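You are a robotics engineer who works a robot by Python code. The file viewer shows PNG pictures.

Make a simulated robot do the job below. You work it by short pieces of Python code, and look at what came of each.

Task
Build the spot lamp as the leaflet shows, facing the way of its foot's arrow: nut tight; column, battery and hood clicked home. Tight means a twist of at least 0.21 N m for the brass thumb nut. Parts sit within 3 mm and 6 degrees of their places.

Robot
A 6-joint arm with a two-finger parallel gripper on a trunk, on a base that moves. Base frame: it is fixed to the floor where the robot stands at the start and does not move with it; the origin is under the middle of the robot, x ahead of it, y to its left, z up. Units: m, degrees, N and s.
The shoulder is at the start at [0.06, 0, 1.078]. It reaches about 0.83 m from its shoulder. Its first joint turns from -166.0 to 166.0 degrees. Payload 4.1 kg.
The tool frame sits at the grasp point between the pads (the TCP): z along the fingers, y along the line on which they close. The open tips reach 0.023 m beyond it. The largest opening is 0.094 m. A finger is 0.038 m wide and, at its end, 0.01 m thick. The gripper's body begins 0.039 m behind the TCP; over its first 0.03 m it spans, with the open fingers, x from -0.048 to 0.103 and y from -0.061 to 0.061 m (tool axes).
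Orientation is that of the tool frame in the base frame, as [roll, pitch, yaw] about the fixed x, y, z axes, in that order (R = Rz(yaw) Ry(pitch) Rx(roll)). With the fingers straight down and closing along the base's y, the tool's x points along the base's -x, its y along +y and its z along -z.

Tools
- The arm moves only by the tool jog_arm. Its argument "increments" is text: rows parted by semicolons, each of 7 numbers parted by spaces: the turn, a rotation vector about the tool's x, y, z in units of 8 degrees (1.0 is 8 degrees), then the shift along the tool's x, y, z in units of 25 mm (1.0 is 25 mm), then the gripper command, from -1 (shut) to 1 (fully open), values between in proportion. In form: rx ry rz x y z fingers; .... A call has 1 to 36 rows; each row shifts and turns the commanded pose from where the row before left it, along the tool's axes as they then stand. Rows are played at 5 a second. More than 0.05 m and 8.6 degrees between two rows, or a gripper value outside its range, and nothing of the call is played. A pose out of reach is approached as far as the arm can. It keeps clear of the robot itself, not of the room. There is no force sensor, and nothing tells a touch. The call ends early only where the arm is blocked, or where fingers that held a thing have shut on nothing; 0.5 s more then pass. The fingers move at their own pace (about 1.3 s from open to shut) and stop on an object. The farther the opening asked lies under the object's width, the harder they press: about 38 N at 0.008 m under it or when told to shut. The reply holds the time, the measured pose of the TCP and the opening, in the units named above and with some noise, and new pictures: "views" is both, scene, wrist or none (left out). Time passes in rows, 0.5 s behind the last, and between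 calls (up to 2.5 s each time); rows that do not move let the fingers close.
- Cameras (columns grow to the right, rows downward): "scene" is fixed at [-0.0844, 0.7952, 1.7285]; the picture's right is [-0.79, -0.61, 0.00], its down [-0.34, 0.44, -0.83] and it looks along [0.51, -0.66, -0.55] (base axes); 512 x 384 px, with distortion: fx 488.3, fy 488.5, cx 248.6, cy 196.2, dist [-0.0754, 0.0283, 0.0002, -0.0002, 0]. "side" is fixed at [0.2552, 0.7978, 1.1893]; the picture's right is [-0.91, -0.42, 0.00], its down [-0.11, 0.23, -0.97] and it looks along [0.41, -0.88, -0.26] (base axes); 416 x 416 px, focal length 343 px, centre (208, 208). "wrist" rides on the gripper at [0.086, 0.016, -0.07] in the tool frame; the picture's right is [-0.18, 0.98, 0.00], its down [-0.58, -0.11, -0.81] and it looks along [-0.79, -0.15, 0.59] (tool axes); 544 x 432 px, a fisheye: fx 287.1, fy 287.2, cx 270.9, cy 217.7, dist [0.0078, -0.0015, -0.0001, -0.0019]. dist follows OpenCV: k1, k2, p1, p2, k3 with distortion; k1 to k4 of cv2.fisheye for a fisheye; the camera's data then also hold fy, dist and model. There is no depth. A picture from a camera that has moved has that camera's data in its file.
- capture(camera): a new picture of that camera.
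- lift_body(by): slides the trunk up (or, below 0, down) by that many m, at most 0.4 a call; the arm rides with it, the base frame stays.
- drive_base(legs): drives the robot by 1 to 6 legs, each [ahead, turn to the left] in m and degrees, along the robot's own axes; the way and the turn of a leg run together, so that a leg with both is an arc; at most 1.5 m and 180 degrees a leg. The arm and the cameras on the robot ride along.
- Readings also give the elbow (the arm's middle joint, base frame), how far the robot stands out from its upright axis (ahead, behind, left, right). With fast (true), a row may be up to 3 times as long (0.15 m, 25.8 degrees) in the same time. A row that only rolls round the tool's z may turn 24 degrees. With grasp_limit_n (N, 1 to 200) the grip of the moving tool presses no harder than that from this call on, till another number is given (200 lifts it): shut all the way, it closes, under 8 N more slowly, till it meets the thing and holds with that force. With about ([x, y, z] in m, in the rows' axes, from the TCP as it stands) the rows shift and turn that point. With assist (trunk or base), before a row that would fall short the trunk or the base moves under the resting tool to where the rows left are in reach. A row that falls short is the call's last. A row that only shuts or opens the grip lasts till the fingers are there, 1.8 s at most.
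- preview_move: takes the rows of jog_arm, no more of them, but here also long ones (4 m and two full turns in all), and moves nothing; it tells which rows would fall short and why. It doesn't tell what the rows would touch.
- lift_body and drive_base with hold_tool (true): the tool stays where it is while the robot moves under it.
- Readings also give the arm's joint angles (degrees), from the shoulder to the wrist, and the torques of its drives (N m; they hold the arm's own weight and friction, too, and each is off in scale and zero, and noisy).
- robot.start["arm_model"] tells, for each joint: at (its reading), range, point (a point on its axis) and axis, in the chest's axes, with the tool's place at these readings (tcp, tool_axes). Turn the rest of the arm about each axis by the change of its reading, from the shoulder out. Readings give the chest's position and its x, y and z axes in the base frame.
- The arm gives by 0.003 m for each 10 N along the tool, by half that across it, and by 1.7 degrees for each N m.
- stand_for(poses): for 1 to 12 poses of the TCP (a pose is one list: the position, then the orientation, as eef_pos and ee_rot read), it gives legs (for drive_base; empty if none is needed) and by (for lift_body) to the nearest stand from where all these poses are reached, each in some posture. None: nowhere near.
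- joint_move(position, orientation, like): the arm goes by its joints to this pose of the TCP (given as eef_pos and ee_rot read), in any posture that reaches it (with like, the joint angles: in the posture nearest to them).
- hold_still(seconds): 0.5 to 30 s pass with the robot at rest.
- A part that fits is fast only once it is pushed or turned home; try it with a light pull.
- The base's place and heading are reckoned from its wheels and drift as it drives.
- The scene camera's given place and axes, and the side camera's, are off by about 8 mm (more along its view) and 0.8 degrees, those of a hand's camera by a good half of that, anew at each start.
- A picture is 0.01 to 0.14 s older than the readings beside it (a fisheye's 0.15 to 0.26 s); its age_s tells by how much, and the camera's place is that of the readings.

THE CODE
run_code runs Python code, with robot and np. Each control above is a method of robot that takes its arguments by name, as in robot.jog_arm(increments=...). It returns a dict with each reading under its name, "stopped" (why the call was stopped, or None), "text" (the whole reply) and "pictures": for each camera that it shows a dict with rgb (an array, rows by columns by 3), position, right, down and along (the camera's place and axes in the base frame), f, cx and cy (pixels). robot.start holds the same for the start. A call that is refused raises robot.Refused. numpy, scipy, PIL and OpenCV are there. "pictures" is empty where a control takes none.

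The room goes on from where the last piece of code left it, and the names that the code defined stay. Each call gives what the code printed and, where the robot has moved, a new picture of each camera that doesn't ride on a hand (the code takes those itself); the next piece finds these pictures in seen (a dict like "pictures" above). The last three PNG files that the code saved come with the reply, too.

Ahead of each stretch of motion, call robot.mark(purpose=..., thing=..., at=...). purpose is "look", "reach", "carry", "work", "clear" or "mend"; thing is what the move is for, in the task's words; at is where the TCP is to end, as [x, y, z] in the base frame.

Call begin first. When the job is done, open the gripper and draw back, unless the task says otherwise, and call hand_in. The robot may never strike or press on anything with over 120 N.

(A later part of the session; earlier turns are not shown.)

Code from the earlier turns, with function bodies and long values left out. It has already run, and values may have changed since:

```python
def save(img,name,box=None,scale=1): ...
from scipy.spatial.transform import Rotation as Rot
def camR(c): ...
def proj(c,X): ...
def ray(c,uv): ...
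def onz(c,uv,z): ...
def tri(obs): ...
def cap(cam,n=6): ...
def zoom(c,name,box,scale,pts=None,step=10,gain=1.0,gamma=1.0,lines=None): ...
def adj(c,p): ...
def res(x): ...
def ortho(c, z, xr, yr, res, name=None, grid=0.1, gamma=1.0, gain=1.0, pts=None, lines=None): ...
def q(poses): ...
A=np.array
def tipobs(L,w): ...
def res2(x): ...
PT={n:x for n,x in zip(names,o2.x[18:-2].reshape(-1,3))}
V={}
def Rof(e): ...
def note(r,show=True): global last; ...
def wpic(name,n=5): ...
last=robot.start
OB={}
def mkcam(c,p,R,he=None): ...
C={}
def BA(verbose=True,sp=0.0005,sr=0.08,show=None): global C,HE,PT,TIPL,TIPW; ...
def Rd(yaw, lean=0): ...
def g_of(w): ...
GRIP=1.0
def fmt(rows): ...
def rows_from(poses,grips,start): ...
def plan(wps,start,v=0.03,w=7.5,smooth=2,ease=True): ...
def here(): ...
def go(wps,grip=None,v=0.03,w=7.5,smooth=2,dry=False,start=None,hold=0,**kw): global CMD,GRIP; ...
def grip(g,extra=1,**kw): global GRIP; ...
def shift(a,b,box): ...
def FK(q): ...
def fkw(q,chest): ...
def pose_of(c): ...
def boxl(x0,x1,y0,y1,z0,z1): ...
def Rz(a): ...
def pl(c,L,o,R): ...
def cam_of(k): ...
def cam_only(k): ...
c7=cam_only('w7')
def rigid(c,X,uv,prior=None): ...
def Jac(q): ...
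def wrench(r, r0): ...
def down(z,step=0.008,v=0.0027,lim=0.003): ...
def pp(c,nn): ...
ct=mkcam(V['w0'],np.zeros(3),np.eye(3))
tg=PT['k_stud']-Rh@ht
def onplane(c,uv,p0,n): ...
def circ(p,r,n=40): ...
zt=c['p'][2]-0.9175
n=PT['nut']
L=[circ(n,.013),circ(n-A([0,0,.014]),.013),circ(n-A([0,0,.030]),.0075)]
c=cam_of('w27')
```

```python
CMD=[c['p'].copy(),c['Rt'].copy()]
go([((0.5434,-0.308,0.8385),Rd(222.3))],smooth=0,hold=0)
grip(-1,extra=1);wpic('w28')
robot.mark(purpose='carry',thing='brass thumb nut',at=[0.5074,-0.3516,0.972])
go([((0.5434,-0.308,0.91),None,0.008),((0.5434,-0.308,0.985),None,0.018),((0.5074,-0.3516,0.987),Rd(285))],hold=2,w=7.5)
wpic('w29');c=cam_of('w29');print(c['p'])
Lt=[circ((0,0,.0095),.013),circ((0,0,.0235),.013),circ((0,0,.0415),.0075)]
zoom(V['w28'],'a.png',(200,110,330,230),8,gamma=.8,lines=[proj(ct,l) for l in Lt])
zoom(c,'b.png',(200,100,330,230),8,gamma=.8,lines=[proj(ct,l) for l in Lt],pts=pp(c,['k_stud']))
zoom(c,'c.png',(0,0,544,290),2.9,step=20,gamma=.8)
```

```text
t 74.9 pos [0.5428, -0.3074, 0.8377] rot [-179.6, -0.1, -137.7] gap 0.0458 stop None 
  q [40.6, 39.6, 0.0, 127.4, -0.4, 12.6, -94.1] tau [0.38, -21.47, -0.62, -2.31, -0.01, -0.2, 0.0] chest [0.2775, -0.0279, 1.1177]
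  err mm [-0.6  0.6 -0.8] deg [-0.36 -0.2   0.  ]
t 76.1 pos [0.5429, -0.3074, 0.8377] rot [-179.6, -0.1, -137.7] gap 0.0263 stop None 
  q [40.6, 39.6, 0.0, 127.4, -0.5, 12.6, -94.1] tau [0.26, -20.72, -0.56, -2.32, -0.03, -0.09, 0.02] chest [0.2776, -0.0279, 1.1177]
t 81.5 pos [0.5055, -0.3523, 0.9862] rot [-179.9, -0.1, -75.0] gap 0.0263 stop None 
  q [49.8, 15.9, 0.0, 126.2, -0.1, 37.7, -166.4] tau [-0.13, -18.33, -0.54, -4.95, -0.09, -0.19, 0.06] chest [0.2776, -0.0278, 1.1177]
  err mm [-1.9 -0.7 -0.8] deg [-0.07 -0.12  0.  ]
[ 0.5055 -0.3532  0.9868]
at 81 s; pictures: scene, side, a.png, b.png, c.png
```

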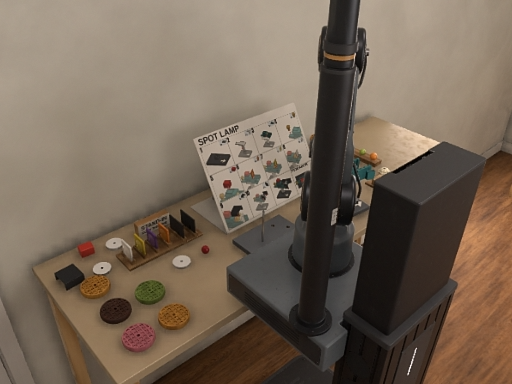

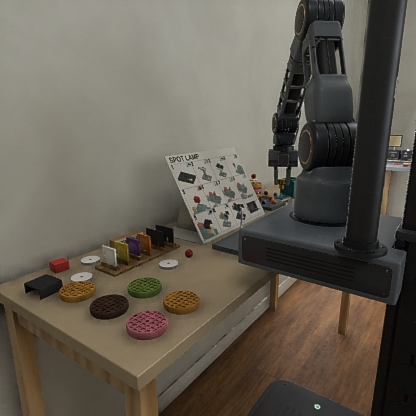

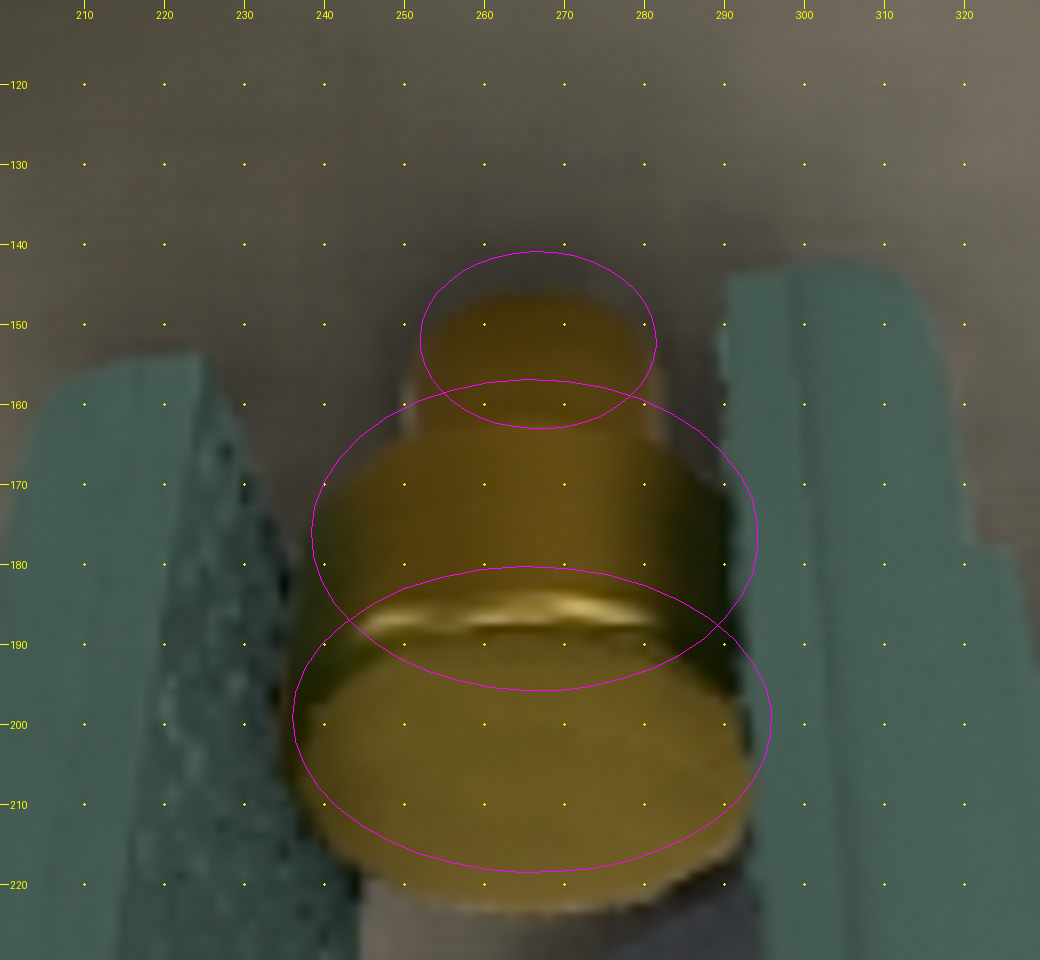

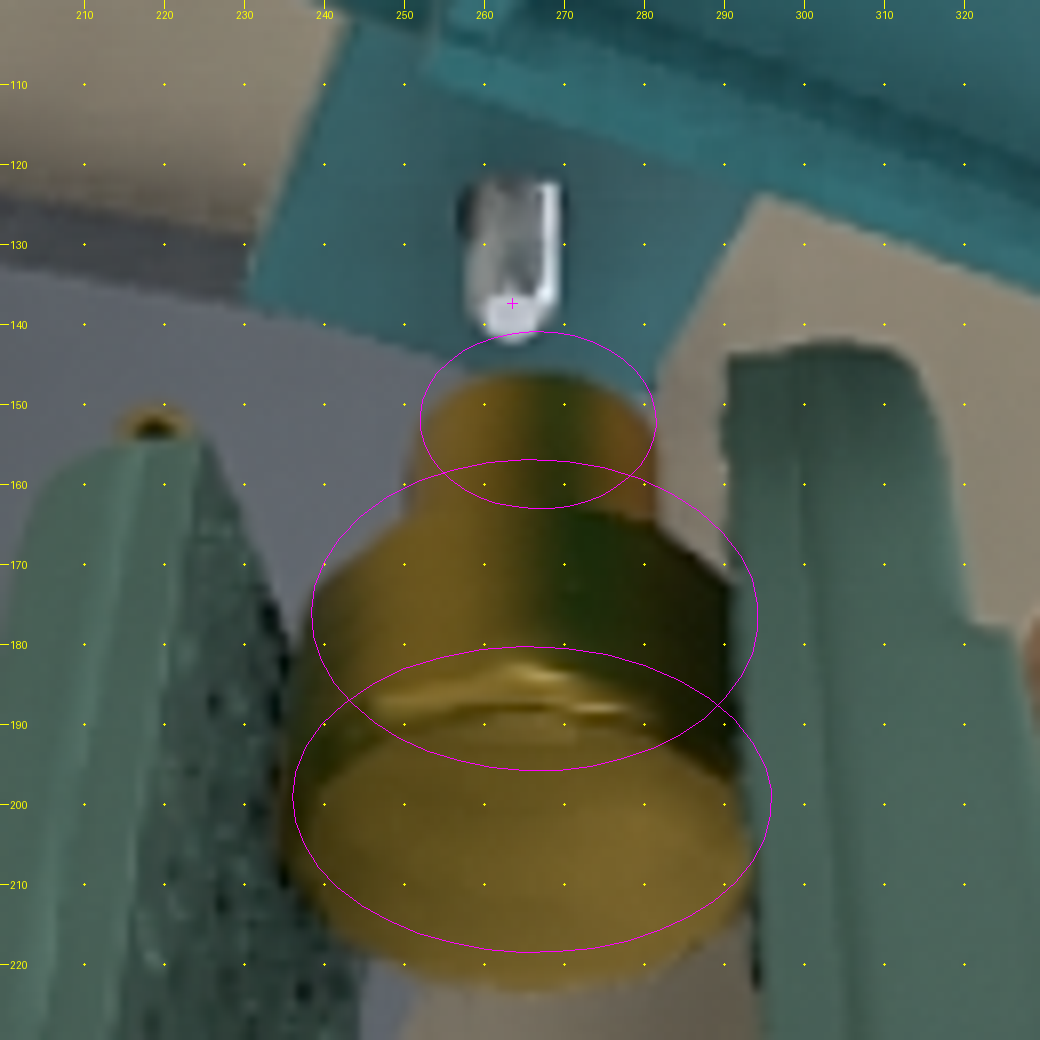

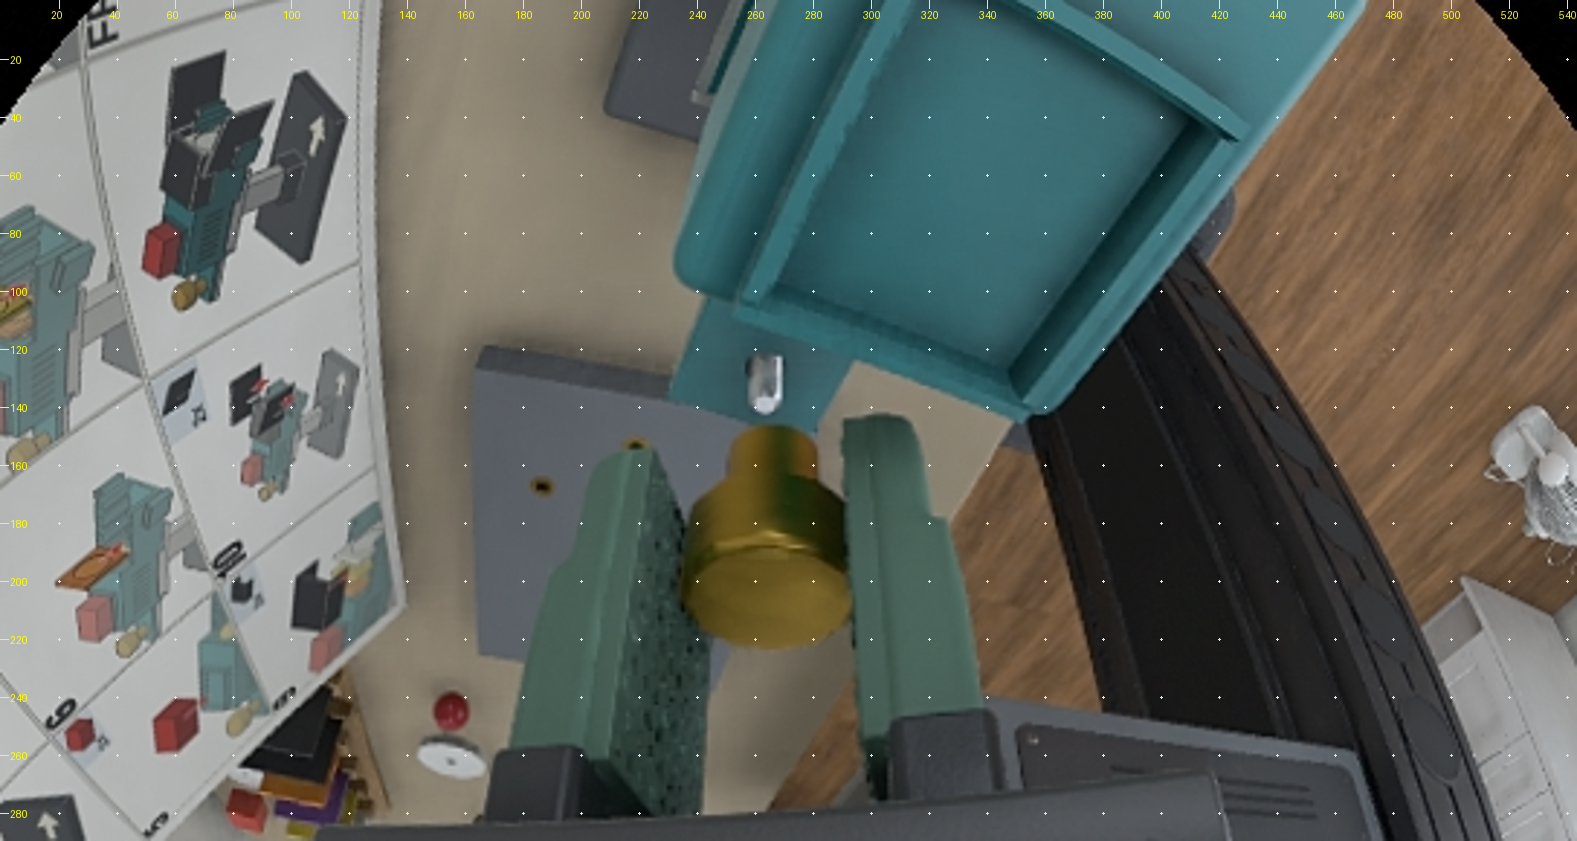

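```python
for box in [(110,115,165,150),(412,210,440,232),(405,120,450,160),(70,220,135,275),(436,285,526,330)]:
    print(box,shift(V['w27'],V['w28'],box))
c7,c8=cam_of('w27'),cam_of('w28')
print(c7['p'],c8['p'],pp(c7,['foot_fl','h1','nut']),pp(c8,['foot_fl','h1','nut']))
zoom(c8,'a.png',(100,100,460,260),4.3,gamma=.8,pts=pp(c8,['foot_fl','h1','nut']))
zoom(c7,'b.png',(100,100,460,260),4.3,gamma=.8,pts=pp(c7,['foot_fl','h1','nut']))
zoom(cap('side'),'c.png',(262,140,306,192),20,gamma=.7,step=5)
```

```text
(110, 115, 165, 150) (array([-3.37,  9.8 ], dtype=float32), 0.97)
Traceback (most recent call last):
  File "code49", line 3, in <module>
    print(box,shift(V['w27'],V['w28'],box))
              ~~~~~^^^^^^^^^^^^^^^^^^^^^^^
  File "code18", line 6, in shift
    cc,W=cv2.findTransformECC(f(a),f(b),W,cv2.MOTION_TRANSLATION,(3,100,1e-6),None,1)
         ~~~~~~~~~~~~~~~~~~~~^^^^^^^^^^^^^^^^^^^^^^^^^^^^^^^^^^^^^^^^^^^^^^^^^^^^^^^^
cv2.error: OpenCV(4.12.0) /io/opencv/modules/video/src/ecc.cpp:589: error: (-7:Iterations do not converge) The algorithm stopped before its convergence. The correlation is going to be minimized. Images may be uncorrelated or non-overlapped in function 'findTransformECC'
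at 81 s; pictures: none, as the robot has not moved
```

```python
c7,c8=cam_of('w27'),cam_of('w28')
print(c7['p'],c8['p'],pp(c7,['foot_fl','h1','nut']),pp(c8,['foot_fl','h1','nut']))
print(cam_only('w27')['p'],cam_only('w28')['p'],fkw(V['w27']['q'],V['w27']['chest'])[0],fkw(V['w28']['q'],V['w28']['chest'])[0])
zoom(c8,'a.png',(100,100,460,260),4.3,gamma=.8,pts=pp(c8,['foot_fl','h1','nut']))
zoom(c7,'b.png',(100,100,460,260),4.3,gamma=.8,pts=pp(c7,['foot_fl','h1','nut']))
zoom(cap('side'),'c.png',(262,140,306,192),20,gamma=.7,step=5)
```

```text
[ 0.5448 -0.3077  0.8397] [ 0.5424 -0.3077  0.838 ] [[134.786  146.6478]
 [428.2681 224.6173]
 [267.0507 197.1672]] [[133.2829 151.8367]
 [426.7576 230.0412]
 [264.2751 203.2742]]
[ 0.5428 -0.3072  0.8394] [ 0.5405 -0.3071  0.8379] [ 0.5457 -0.308   0.8402] [ 0.5437 -0.3085  0.8382]
at 81 s; pictures: a.png, b.png, c.png
```

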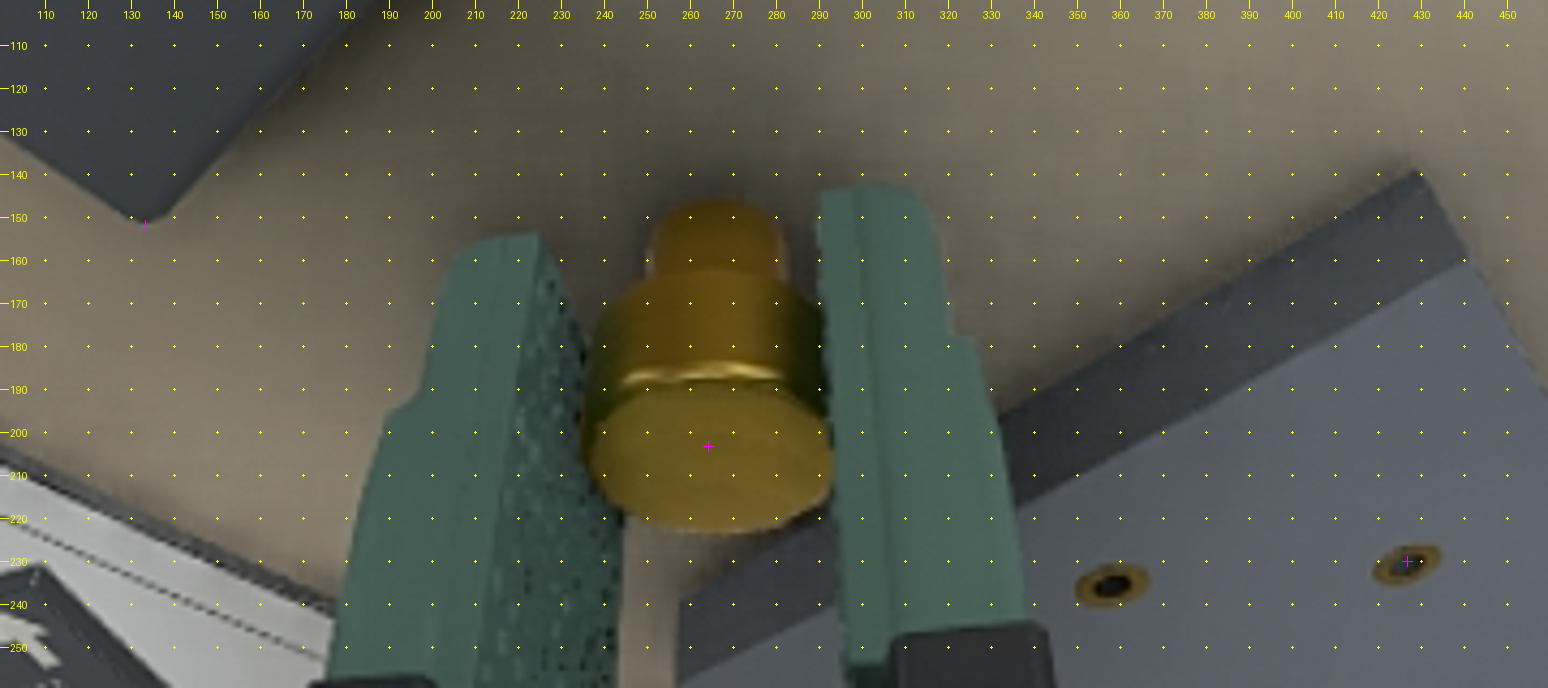

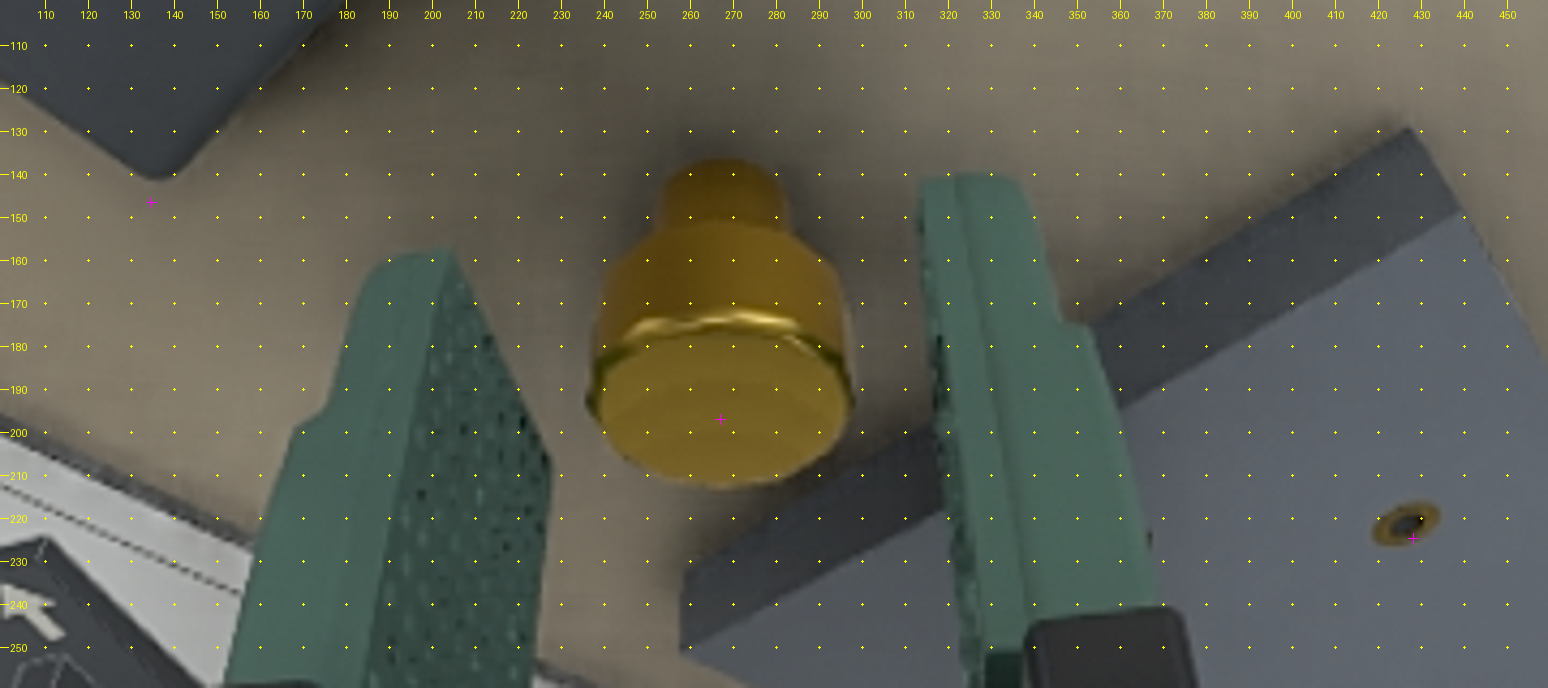

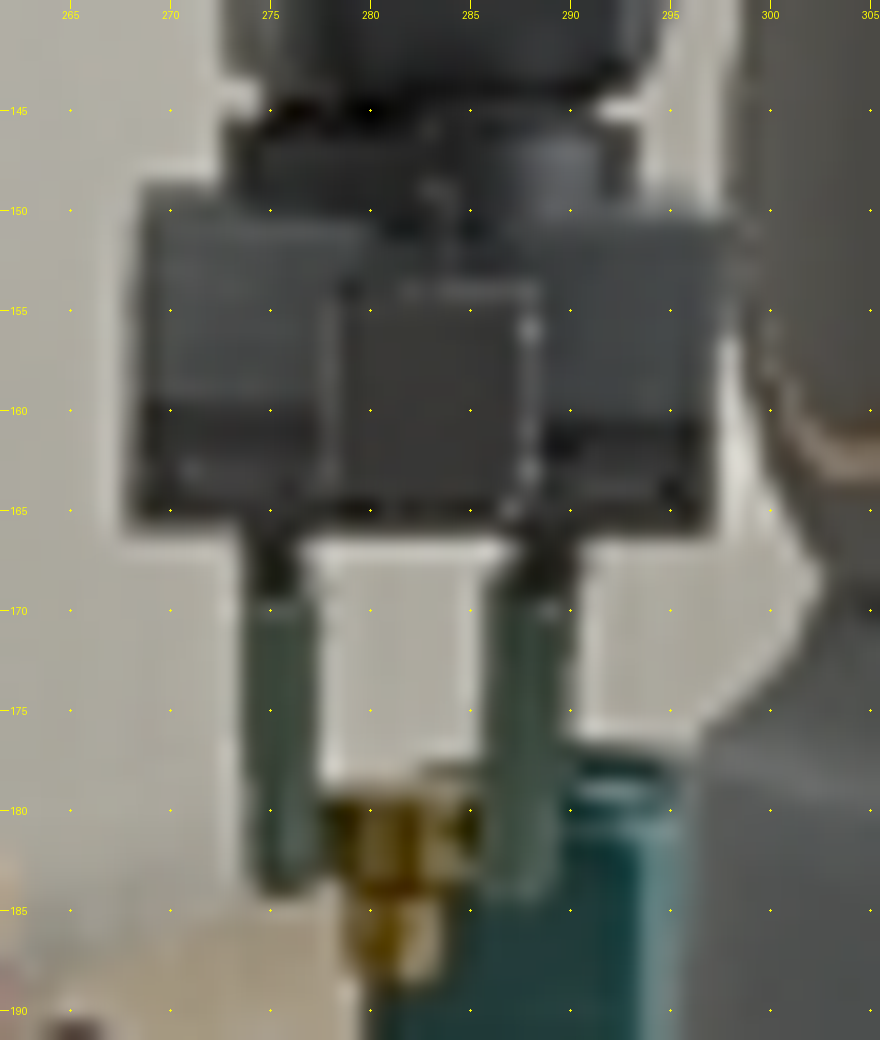

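```python
OB['w26']={'k_stud':(178,170),'h1':(398.7,154.8)}
OB['w28']={'h1':(426.5,230.7),'h2':(358.3,235.5),'foot_fl':(133,152.5)}
OB['w29']={'k_stud':(263.5,139.1),'h2':(218.6,153),'h3':(186.7,167.2),'cherry':(155.3,244.5),'wd1':(155.3,262),'lf_bl':(139.8,208)}
BA(show=['k_stud','h1','h2','h3'])
c=C['w29'];print(c['p'],onz(c,(263.5,139.1),PT['k_stud'][2]))
ST=PT['k_stud'].copy();NX=A([-0.0012,0,0])
def nutpose(yaw,z): R=Rd(yaw);return (A([ST[0],ST[1],z])-R@NX,R)
CMD=[c['p'].copy(),c['Rt'].copy()]
go([nutpose(285,0.9775),nutpose(285,0.973)],v=0.004,hold=2);r0=last;wpic('w30');c=cam_of('w30');print(c['p'])
zoom(c,'a.png',(220,110,310,190),12,gamma=.8,pts=pp(c,['k_stud']),lines=[proj(ct,l) for l in [circ((-.0012,0,z),r) for z,r in[(.039,.0075),(.042,.003),(.0555,.003)]]])
```

```text
cost 91.82915387901285 HE [ 0.0688 -0.2154 -0.2418] [0.0092 0.0053 0.0005] sd [0.044  0.0738 0.0678] [0.0003 0.0002 0.0011] odo [-0.     -0.0004 -0.005   0.0017  0.0022  0.0001  0.0228  0.0187]
w0 [ 0.02 -0.06 -0.01] [0.  0.  0.1]
w2 [-0.02  0.03  0.17] [-1.1  0.2  0.6]
w3 [ 0.03  0.01 -0.01] [ 0.4 -0.2  0. ]
w4 [-0.01  0.02 -0.03] [ 0.5 -0.2 -0.7]
w5 [ 0.03 -0.02 -0.1 ] [0.2 0.1 0.4]
w11 [-0.   -0.   -0.02] [-0.1  0.2  0.1]
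w16 [-0.02  0.    0.04] [-0.6  1.2 -0.5]
w17 [-0.04  0.04  0.02] [-0.3 -0.1  0.1]
w18 [0.   0.04 0.01] [-0.  -0.  -0.2]
w19 [ 0.   -0.01  0.  ] [ 0.1 -0.1 -0.2]
w20 [-0.01 -0.01  0.  ] [ 0.2 -0.1  0.2]
w26 [-0.03  0.03  0.02] [ 0.4 -0.1  0.5]
w28 [-0.    0.   -0.01] [ 0.1 -0.  -0.4]
w29 [ 0.07 -0.02 -0.05] [-0.2 -0.2  0.1]
studtip [ 0.3499 -0.6339  0.9197] {'w0': 1.3, 'w2': 0.6, 'S': 0.7, 'D': 0.2, 'w3': 0.5, 'w5': 0.1}
h1 [ 0.5239 -0.2011  0.8168] {'w2': 0.1, 'w3': 0.3, 'w26': 0.2, 'w28': 0.1}
h2 [ 0.5522 -0.2375  0.8167] {'w2': 0.2, 'w3': 0.1, 'w28': 0.3, 'w29': 0.5}
h3 [ 0.5919 -0.2151  0.8175] {'w2': 0.0, 'w3': 0.0, 'w17': 0.1, 'w29': 0.1}
k_stud [ 0.5072 -0.351   0.9312] {'w16': 0.0, 'w17': 0.2, 'w26': 0.1, 'w29': 0.3}
[ 0.5053 -0.3534  0.9868] [ 0.5072 -0.3509  0.9312]
t 83.1 pos [0.5076, -0.3509, 0.9718] rot [-179.9, -0.1, -75.1] gap 0.0263 stop None 
  q [49.3, 18.1, 0.0, 126.5, -0.1, 35.3, -165.9] tau [0.16, -18.62, -0.66, -4.92, -0.03, -0.13, 0.03] chest [0.2776, -0.0279, 1.1177]
  err mm [ 0.1  1.3 -1.2] deg [-0.07 -0.12 -0.1 ]
[ 0.5079 -0.3522  0.9723]
at 83 s; pictures: scene, side, a.png
```

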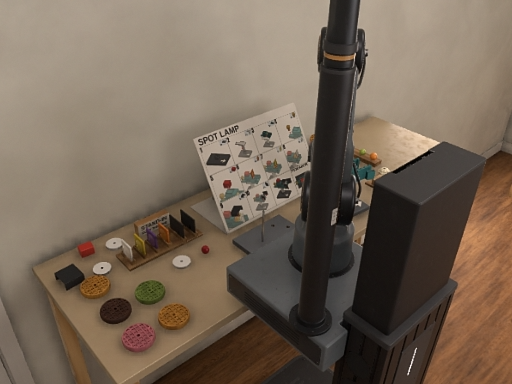

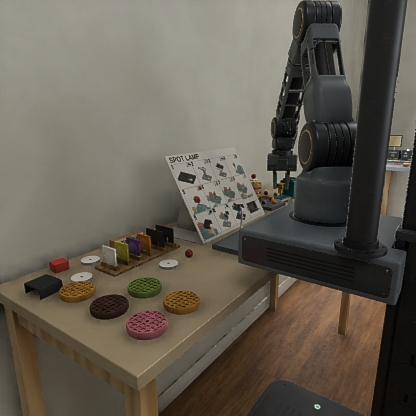

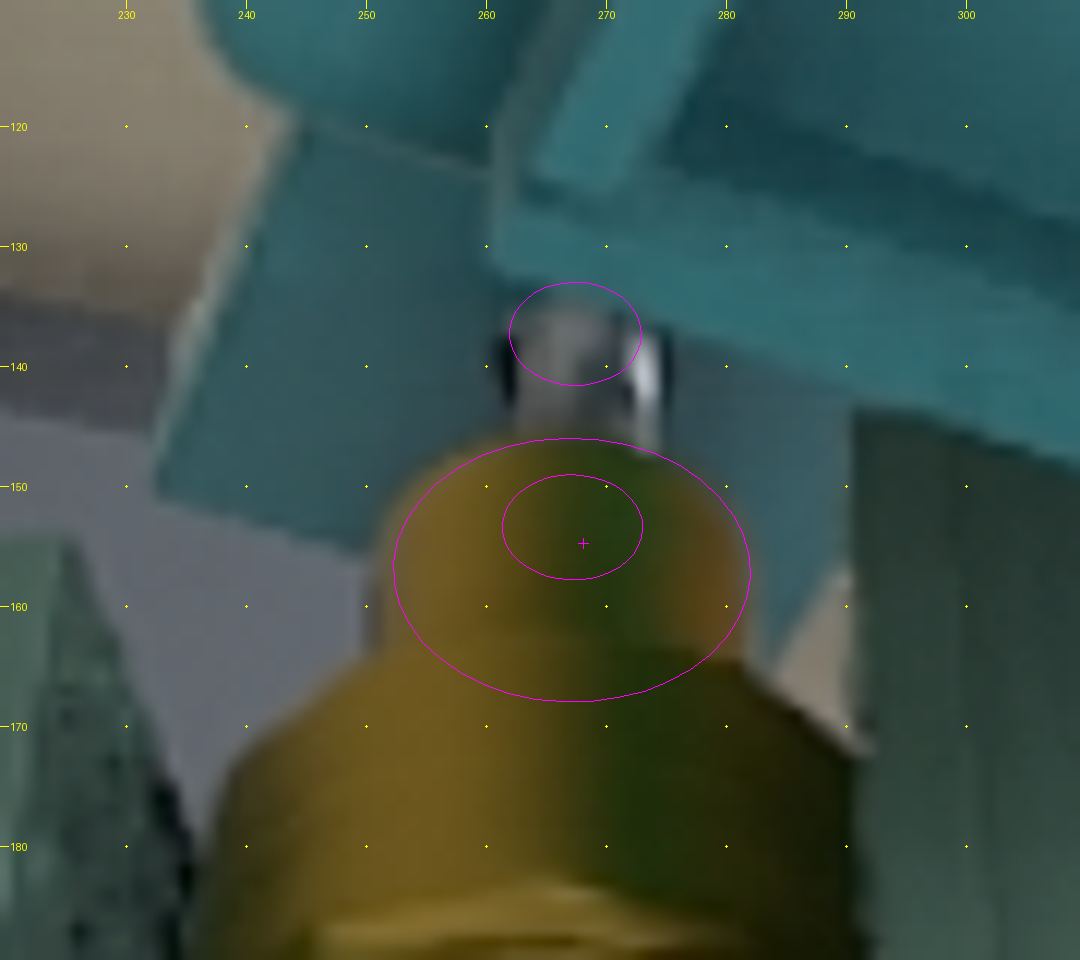

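```python
NX=A([-0.0012,-0.0004,0]);ST=ST+Rd(285)@A([-0.0005,0.0005,0]);print(ST)
robot.mark(purpose='work',thing='brass thumb nut',at=[float(ST[0]),float(ST[1]),0.957])
def zf(): return fkw(last['joint angles'],last['chest position'])[0]
go([nutpose(285,0.9715)],smooth=0)
for z in (0.969,0.967,0.965,0.963):
    go([nutpose(285,z)],v=0.00125,smooth=0);F=wrench(last,r0);print('  F',F,zf())
    if F[2]<-5 or zf()[2]-z>0.0012: break
```

```text
[ 0.5066 -0.3507  0.9312]
t 83.7 pos [0.5073, -0.3504, 0.9721] rot [-179.9, -0.1, -75.1] gap 0.0263 stop None 
  q [49.4, 18.0, 0.0, 126.8, -0.1, 35.1, -165.9] tau [0.46, -18.92, -0.62, -4.85, -0.04, -0.25, 0.01] chest [0.2776, -0.0279, 1.1177]
  err mm [0.8 1.5 0.6] deg [-0.07 -0.12 -0.1 ]
t 84.4 pos [0.5072, -0.351, 0.9694] rot [-179.9, -0.1, -75.1] gap 0.0263 stop None 
  q [49.4, 18.2, 0.0, 126.9, -0.1, 34.8, -165.9] tau [0.34, -17.44, -0.67, -4.88, -0.04, -0.25, 0.01] chest [0.2776, -0.0279, 1.1177]
  err mm [0.7 0.9 0.4] deg [-0.07 -0.12 -0.1 ]
  F [ 0.66 -2.37 -3.47  0.32  0.05  0.02] [ 0.5078 -0.3505  0.9705]
at 84 s; pictures: scene, side
```

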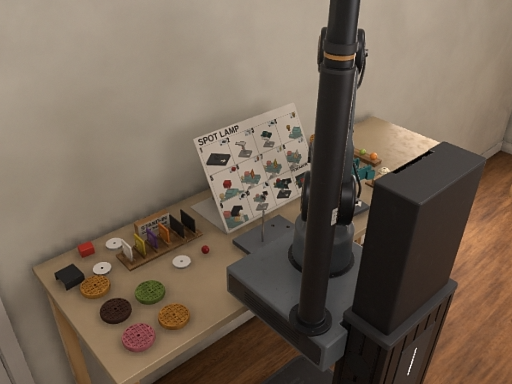

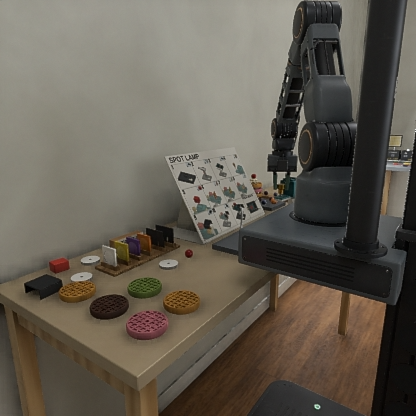

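```python
for z in (0.967,0.965,0.963):
    go([nutpose(285,z)],v=0.001,smooth=0,hold=1);F=wrench(last,r0);print('  F',F,zf())
    if F[2]<-6 or zf()[2]-z>0.0025: break
wpic('w31');c=cam_of('w31');print(c['p'])
zoom(c,'a.png',(220,110,310,230),9,gamma=.7,lines=[proj(ct,l) for l in [circ((-.0012,-.0004,z),r) for z,r in[(.039,.0075)]]])
```

```text
t 85.3 pos [0.506, -0.3511, 0.9669] rot [180.0, -0.3, -75.1] gap 0.0263 stop None 
  q [49.5, 18.7, 0.0, 126.9, -0.1, 34.1, -165.9] tau [0.64, -17.54, -0.64, -3.58, 0.05, 0.23, -0.01] chest [0.2777, -0.028, 1.1177]
  err mm [-0.5  0.8 -0.1] deg [-0.29 -0.08 -0.1 ]
  F [-2.22  1.   -2.18  0.23 -0.4   0.04] [ 0.5078 -0.3517  0.9674]
t 86.4 pos [0.5068, -0.3514, 0.965] rot [-179.9, 0.0, -75.1] gap 0.0263 stop None 
  q [49.5, 19.1, 0.0, 126.8, 0.0, 34.0, -166.0] tau [0.25, -17.59, -0.64, -4.84, -0.04, -0.12, 0.03] chest [0.2776, -0.0279, 1.1177]
  err mm [ 0.3  0.5 -0. ] deg [ 0.03 -0.1  -0.1 ]
  F [ 0.76 -1.91 -2.73  0.34  0.15  0.  ] [ 0.5079 -0.3515  0.9653]
t 87.2 pos [0.5058, -0.3521, 0.9615] rot [-179.9, 0.0, -75.1] gap 0.0263 stop None 
  q [49.5, 19.6, 0.0, 126.8, 0.0, 33.6, -166.1] tau [0.07, -16.82, -0.63, -4.46, 0.01, 0.1, 0.01] chest [0.2776, -0.0279, 1.1178]
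  err mm [-0.7 -0.2 -1.5] deg [ 0.03 -0.1  -0.1 ]
  F [ 1.45 -2.23 -4.26  0.65  0.28  0.02] [ 0.5078 -0.3514  0.9623]
[ 0.5067 -0.3522  0.9619]
at 87 s; pictures: scene, side, a.png
```

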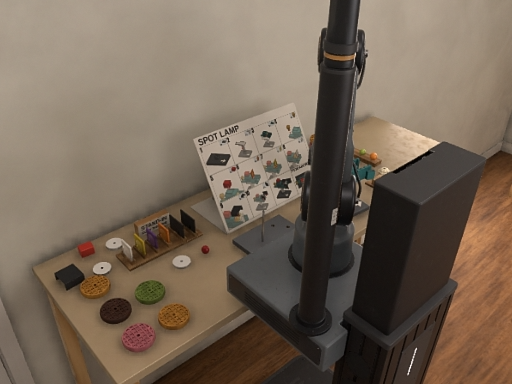

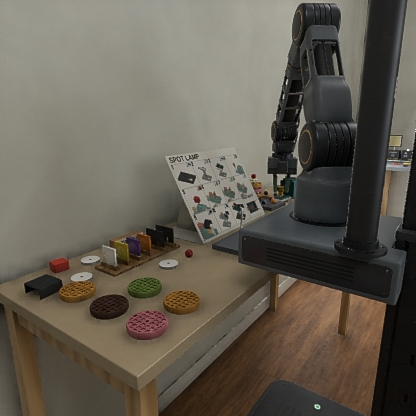

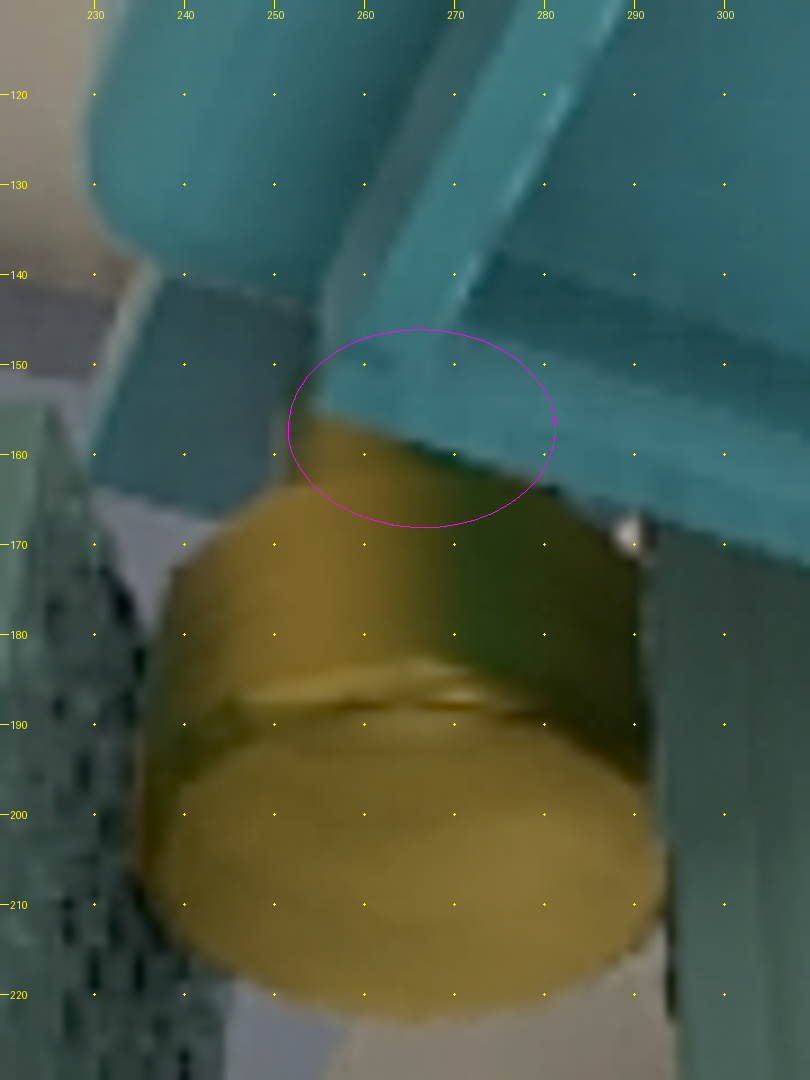

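```python
for z in (0.961,0.9595,0.958):
    go([nutpose(285,z)],v=0.001,smooth=0,hold=1);F=wrench(last,r0);print('  F',F,zf())
    if F[2]<-7 or zf()[2]-z>0.0013: break
```

```text
t 88.1 pos [0.5058, -0.352, 0.9615] rot [-180.0, -0.3, -75.1] gap 0.0263 stop None 
  q [49.4, 19.5, 0.0, 126.9, -0.2, 33.3, -165.7] tau [-1.97, -16.18, -0.6, -2.73, 0.44, 0.36, 0.07] chest [0.2772, -0.0283, 1.1178]
  err mm [-0.7 -0.1  0.5] deg [-0.29 -0.08 -0.1 ]
  F [ 4.44  4.58 -5.6  -0.    0.33 -0.04] [ 0.5079 -0.352   0.9626]
at 88 s; pictures: scene, side
```

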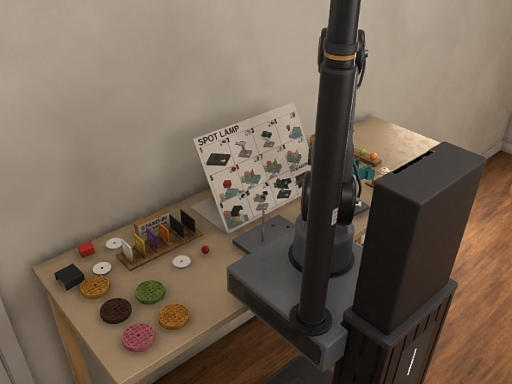

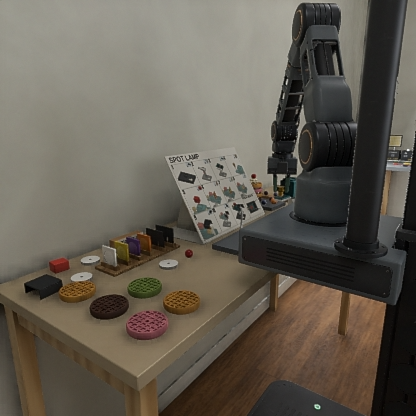

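```python
def roll(deg,step=15,g=None,about=None,hold=0,**kw):
    # deg>0: clockwise seen from above (about tool +z)
    global CMD,GRIP
    n=int(np.ceil(abs(deg)/step));g=GRIP if g is None else g
    rows=[[0,0,deg/n/8,0,0,0,g]]*n+[[0]*6+[g]]*hold
    if about is not None: kw['about']=[float(a) for a in about]
    r=note(robot.jog_arm(increments=fmt(rows),**kw));GRIP=g
    if r['stopped']: CMD=here();raise RuntimeError(r['stopped'])
    a=np.zeros(3) if about is None else A(about);R2=CMD[1]@Rz(deg)
    CMD=[CMD[0]+CMD[1]@a-R2@a,R2]
    print('  fk',zf(),'cmd',CMD[0],'yaw err',np.degrees(Rot.from_matrix(Rof(r['ee_rot'])@CMD[1].T).as_rotvec()).round(2),'F',wrench(last,r0))
    return r
for i in range(4):
    r=roll(45,about=NX,grasp_limit_n=16)
    if r['joint torques'][6]>0.17: break
wpic('w32');zoom(V['w32'],'a.png',(180,90,360,240),6,gamma=.7)
```

```text
t 89.2 pos [0.5053, -0.3519, 0.9613] rot [-179.9, -0.4, -119.9] gap 0.0269 stop None 
  q [49.5, 19.5, 0.0, 127.0, -0.2, 33.2, -121.1] tau [-1.14, -16.39, -0.59, -2.68, 0.25, 0.31, 0.07] chest [0.2775, -0.0281, 1.1177]
  fk [ 0.5074 -0.3517  0.9621] cmd [ 0.5056 -0.3515  0.961 ] yaw err [-0.4   0.11  0.1 ] F [ 2.06  4.09 -5.2  -0.13  0.18 -0.04]
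t 90.1 pos [0.5059, -0.3515, 0.9615] rot [-179.8, 0.3, -164.7] gap 0.0269 stop None 
  q [49.7, 19.4, 0.0, 127.1, 0.3, 33.1, -76.8] tau [-0.35, -15.23, -0.56, -2.44, 0.31, 0.23, 0.06] chest [0.2773, -0.028, 1.1178]
  fk [ 0.5068 -0.3517  0.9624] cmd [ 0.5053 -0.3506  0.961 ] yaw err [-0.11 -0.34  0.3 ] F [ 0.85  1.59 -8.63  0.3  -0.19 -0.03]
t 91.2 pos [0.5069, -0.3498, 0.9614] rot [-179.8, 0.4, 150.1] gap 0.0269 stop None 
  q [49.5, 19.3, 0.0, 127.3, -0.1, 32.9, -31.3] tau [-0.76, -13.98, -0.66, -1.78, 0.25, 0.85, 0.08] chest [0.2776, -0.0282, 1.1177]
  fk [ 0.5073 -0.351   0.9622] cmd [ 0.5058 -0.3497  0.961 ] yaw err [-0.37 -0.25  0.1 ] F [  2.53   1.08 -10.35   0.86   0.53  -0.05]
t 92.1 pos [0.5073, -0.3495, 0.9612] rot [180.0, 0.1, 105.3] gap 0.0269 stop None 
  q [49.3, 19.4, 0.0, 127.2, -0.2, 33.1, 13.9] tau [-1.55, -15.94, -0.57, -1.64, 0.49, 0.83, 0.05] chest [0.2773, -0.0285, 1.1177]
  fk [ 0.5078 -0.3507  0.962 ] cmd [ 0.5067 -0.3494  0.961 ] yaw err [-0.1  -0.03  0.3 ] F [ 2.02  6.42 -5.13  0.15  0.02 -0.02]
at 92 s; pictures: scene, side, a.png
```

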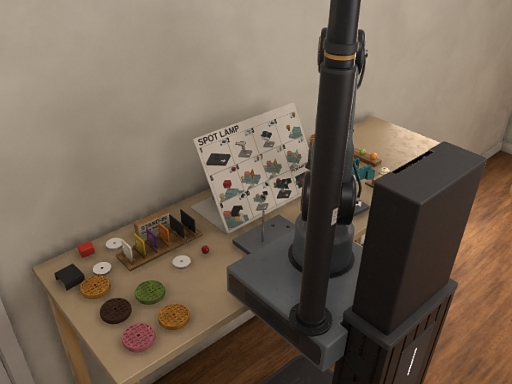

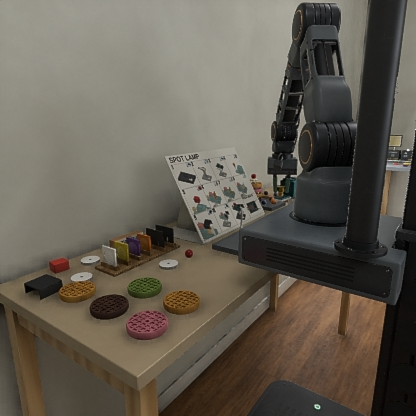

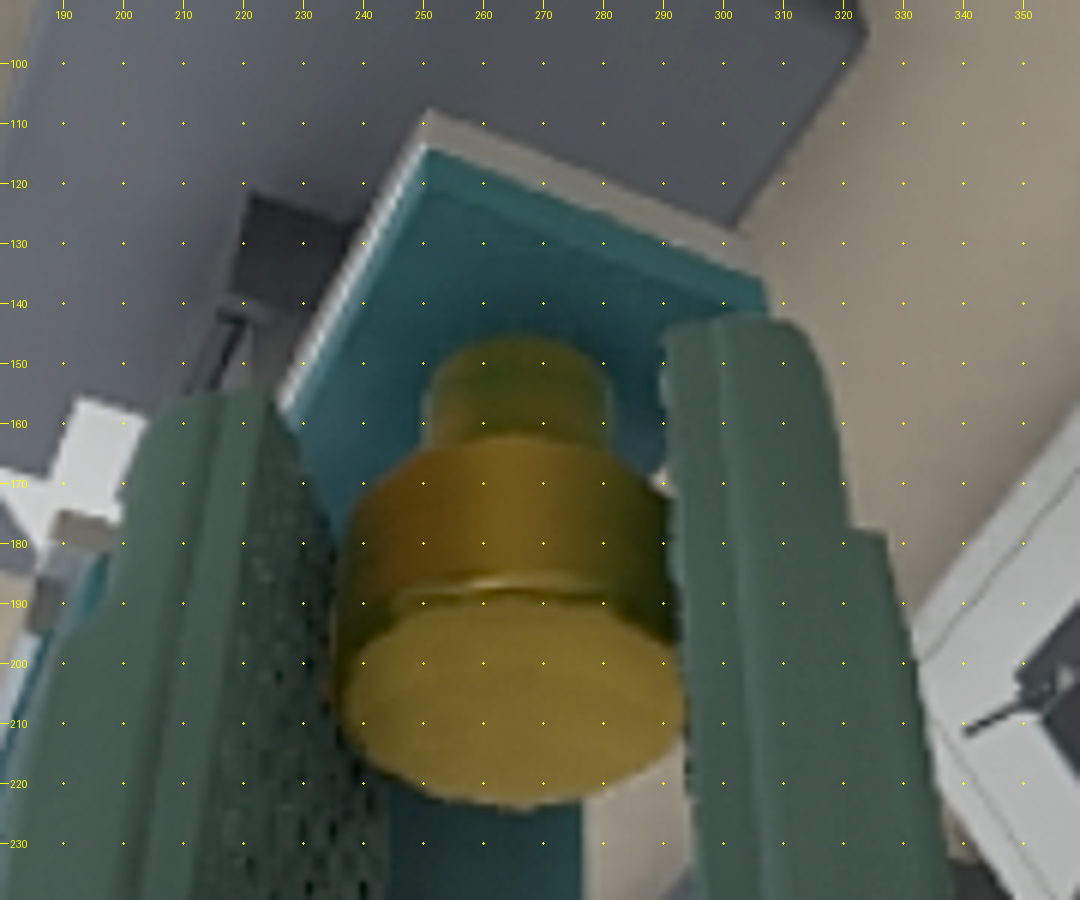

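```python
for i in range(3):
    r=roll(50,step=17,about=NX)
    if r['joint torques'][6]>0.17: break
note(robot.hold_still(seconds=0.5));wpic('w33');c=cam_of('w33');print(c['p']);zoom(V['w33'],'a.png',(180,90,360,240),6,gamma=.7)
```

```text
t 93.1 pos [0.5079, -0.3497, 0.9611] rot [179.7, 0.4, 55.2] gap 0.0269 stop None 
  q [49.3, 19.5, 0.0, 127.2, -0.3, 32.9, 64.2] tau [-0.81, -14.27, -0.64, -2.47, 0.29, 0.49, 0.06] chest [0.2775, -0.028, 1.1178]
  fk [ 0.508  -0.3506  0.9614] cmd [ 0.5076 -0.3499  0.961 ] yaw err [-0.5  -0.02  0.2 ] F [  3.25  -0.04 -10.45   0.8    0.4   -0.03]
t 94.1 pos [0.5081, -0.351, 0.9608] rot [179.8, 0.1, 5.1] gap 0.0269 stop None 
  q [49.3, 19.6, 0.0, 127.0, -0.2, 33.1, 114.1] tau [-0.83, -14.73, -0.59, -2.23, 0.27, 0.35, 0.06] chest [0.2774, -0.028, 1.1178]
  fk [ 0.5084 -0.3511  0.9616] cmd [ 0.5078 -0.351   0.961 ] yaw err [-0.21  0.08  0.1 ] F [ 2.27  1.83 -9.64  0.33  0.2  -0.03]
t 95.1 pos [0.5082, -0.3512, 0.9598] rot [179.8, -0.2, -44.7] gap 0.0269 stop None 
  q [49.4, 19.7, 0.0, 126.9, -0.2, 33.1, 163.8] tau [-1.06, -15.25, -0.58, -2.9, 0.18, 0.41, 0.01] chest [0.2774, -0.0282, 1.1177]
  fk [ 0.5081 -0.352   0.9612] cmd [ 0.5072 -0.3518  0.961 ] yaw err [-0.28 -0.    0.3 ] F [ 3.38  0.87 -7.92  0.51  0.5   0.02]
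t 95.6 pos [0.5083, -0.3512, 0.9598] rot [179.8, -0.2, -44.7] gap 0.0269 stop None 
  q [49.4, 19.7, 0.0, 126.9, -0.2, 33.1, 163.9] tau [-0.83, -15.85, -0.68, -2.86, 0.29, 0.45, 0.04] chest [0.2774, -0.0282, 1.1177]
[ 0.5075 -0.352   0.9608]
at 96 s; pictures: scene, side, a.png
```

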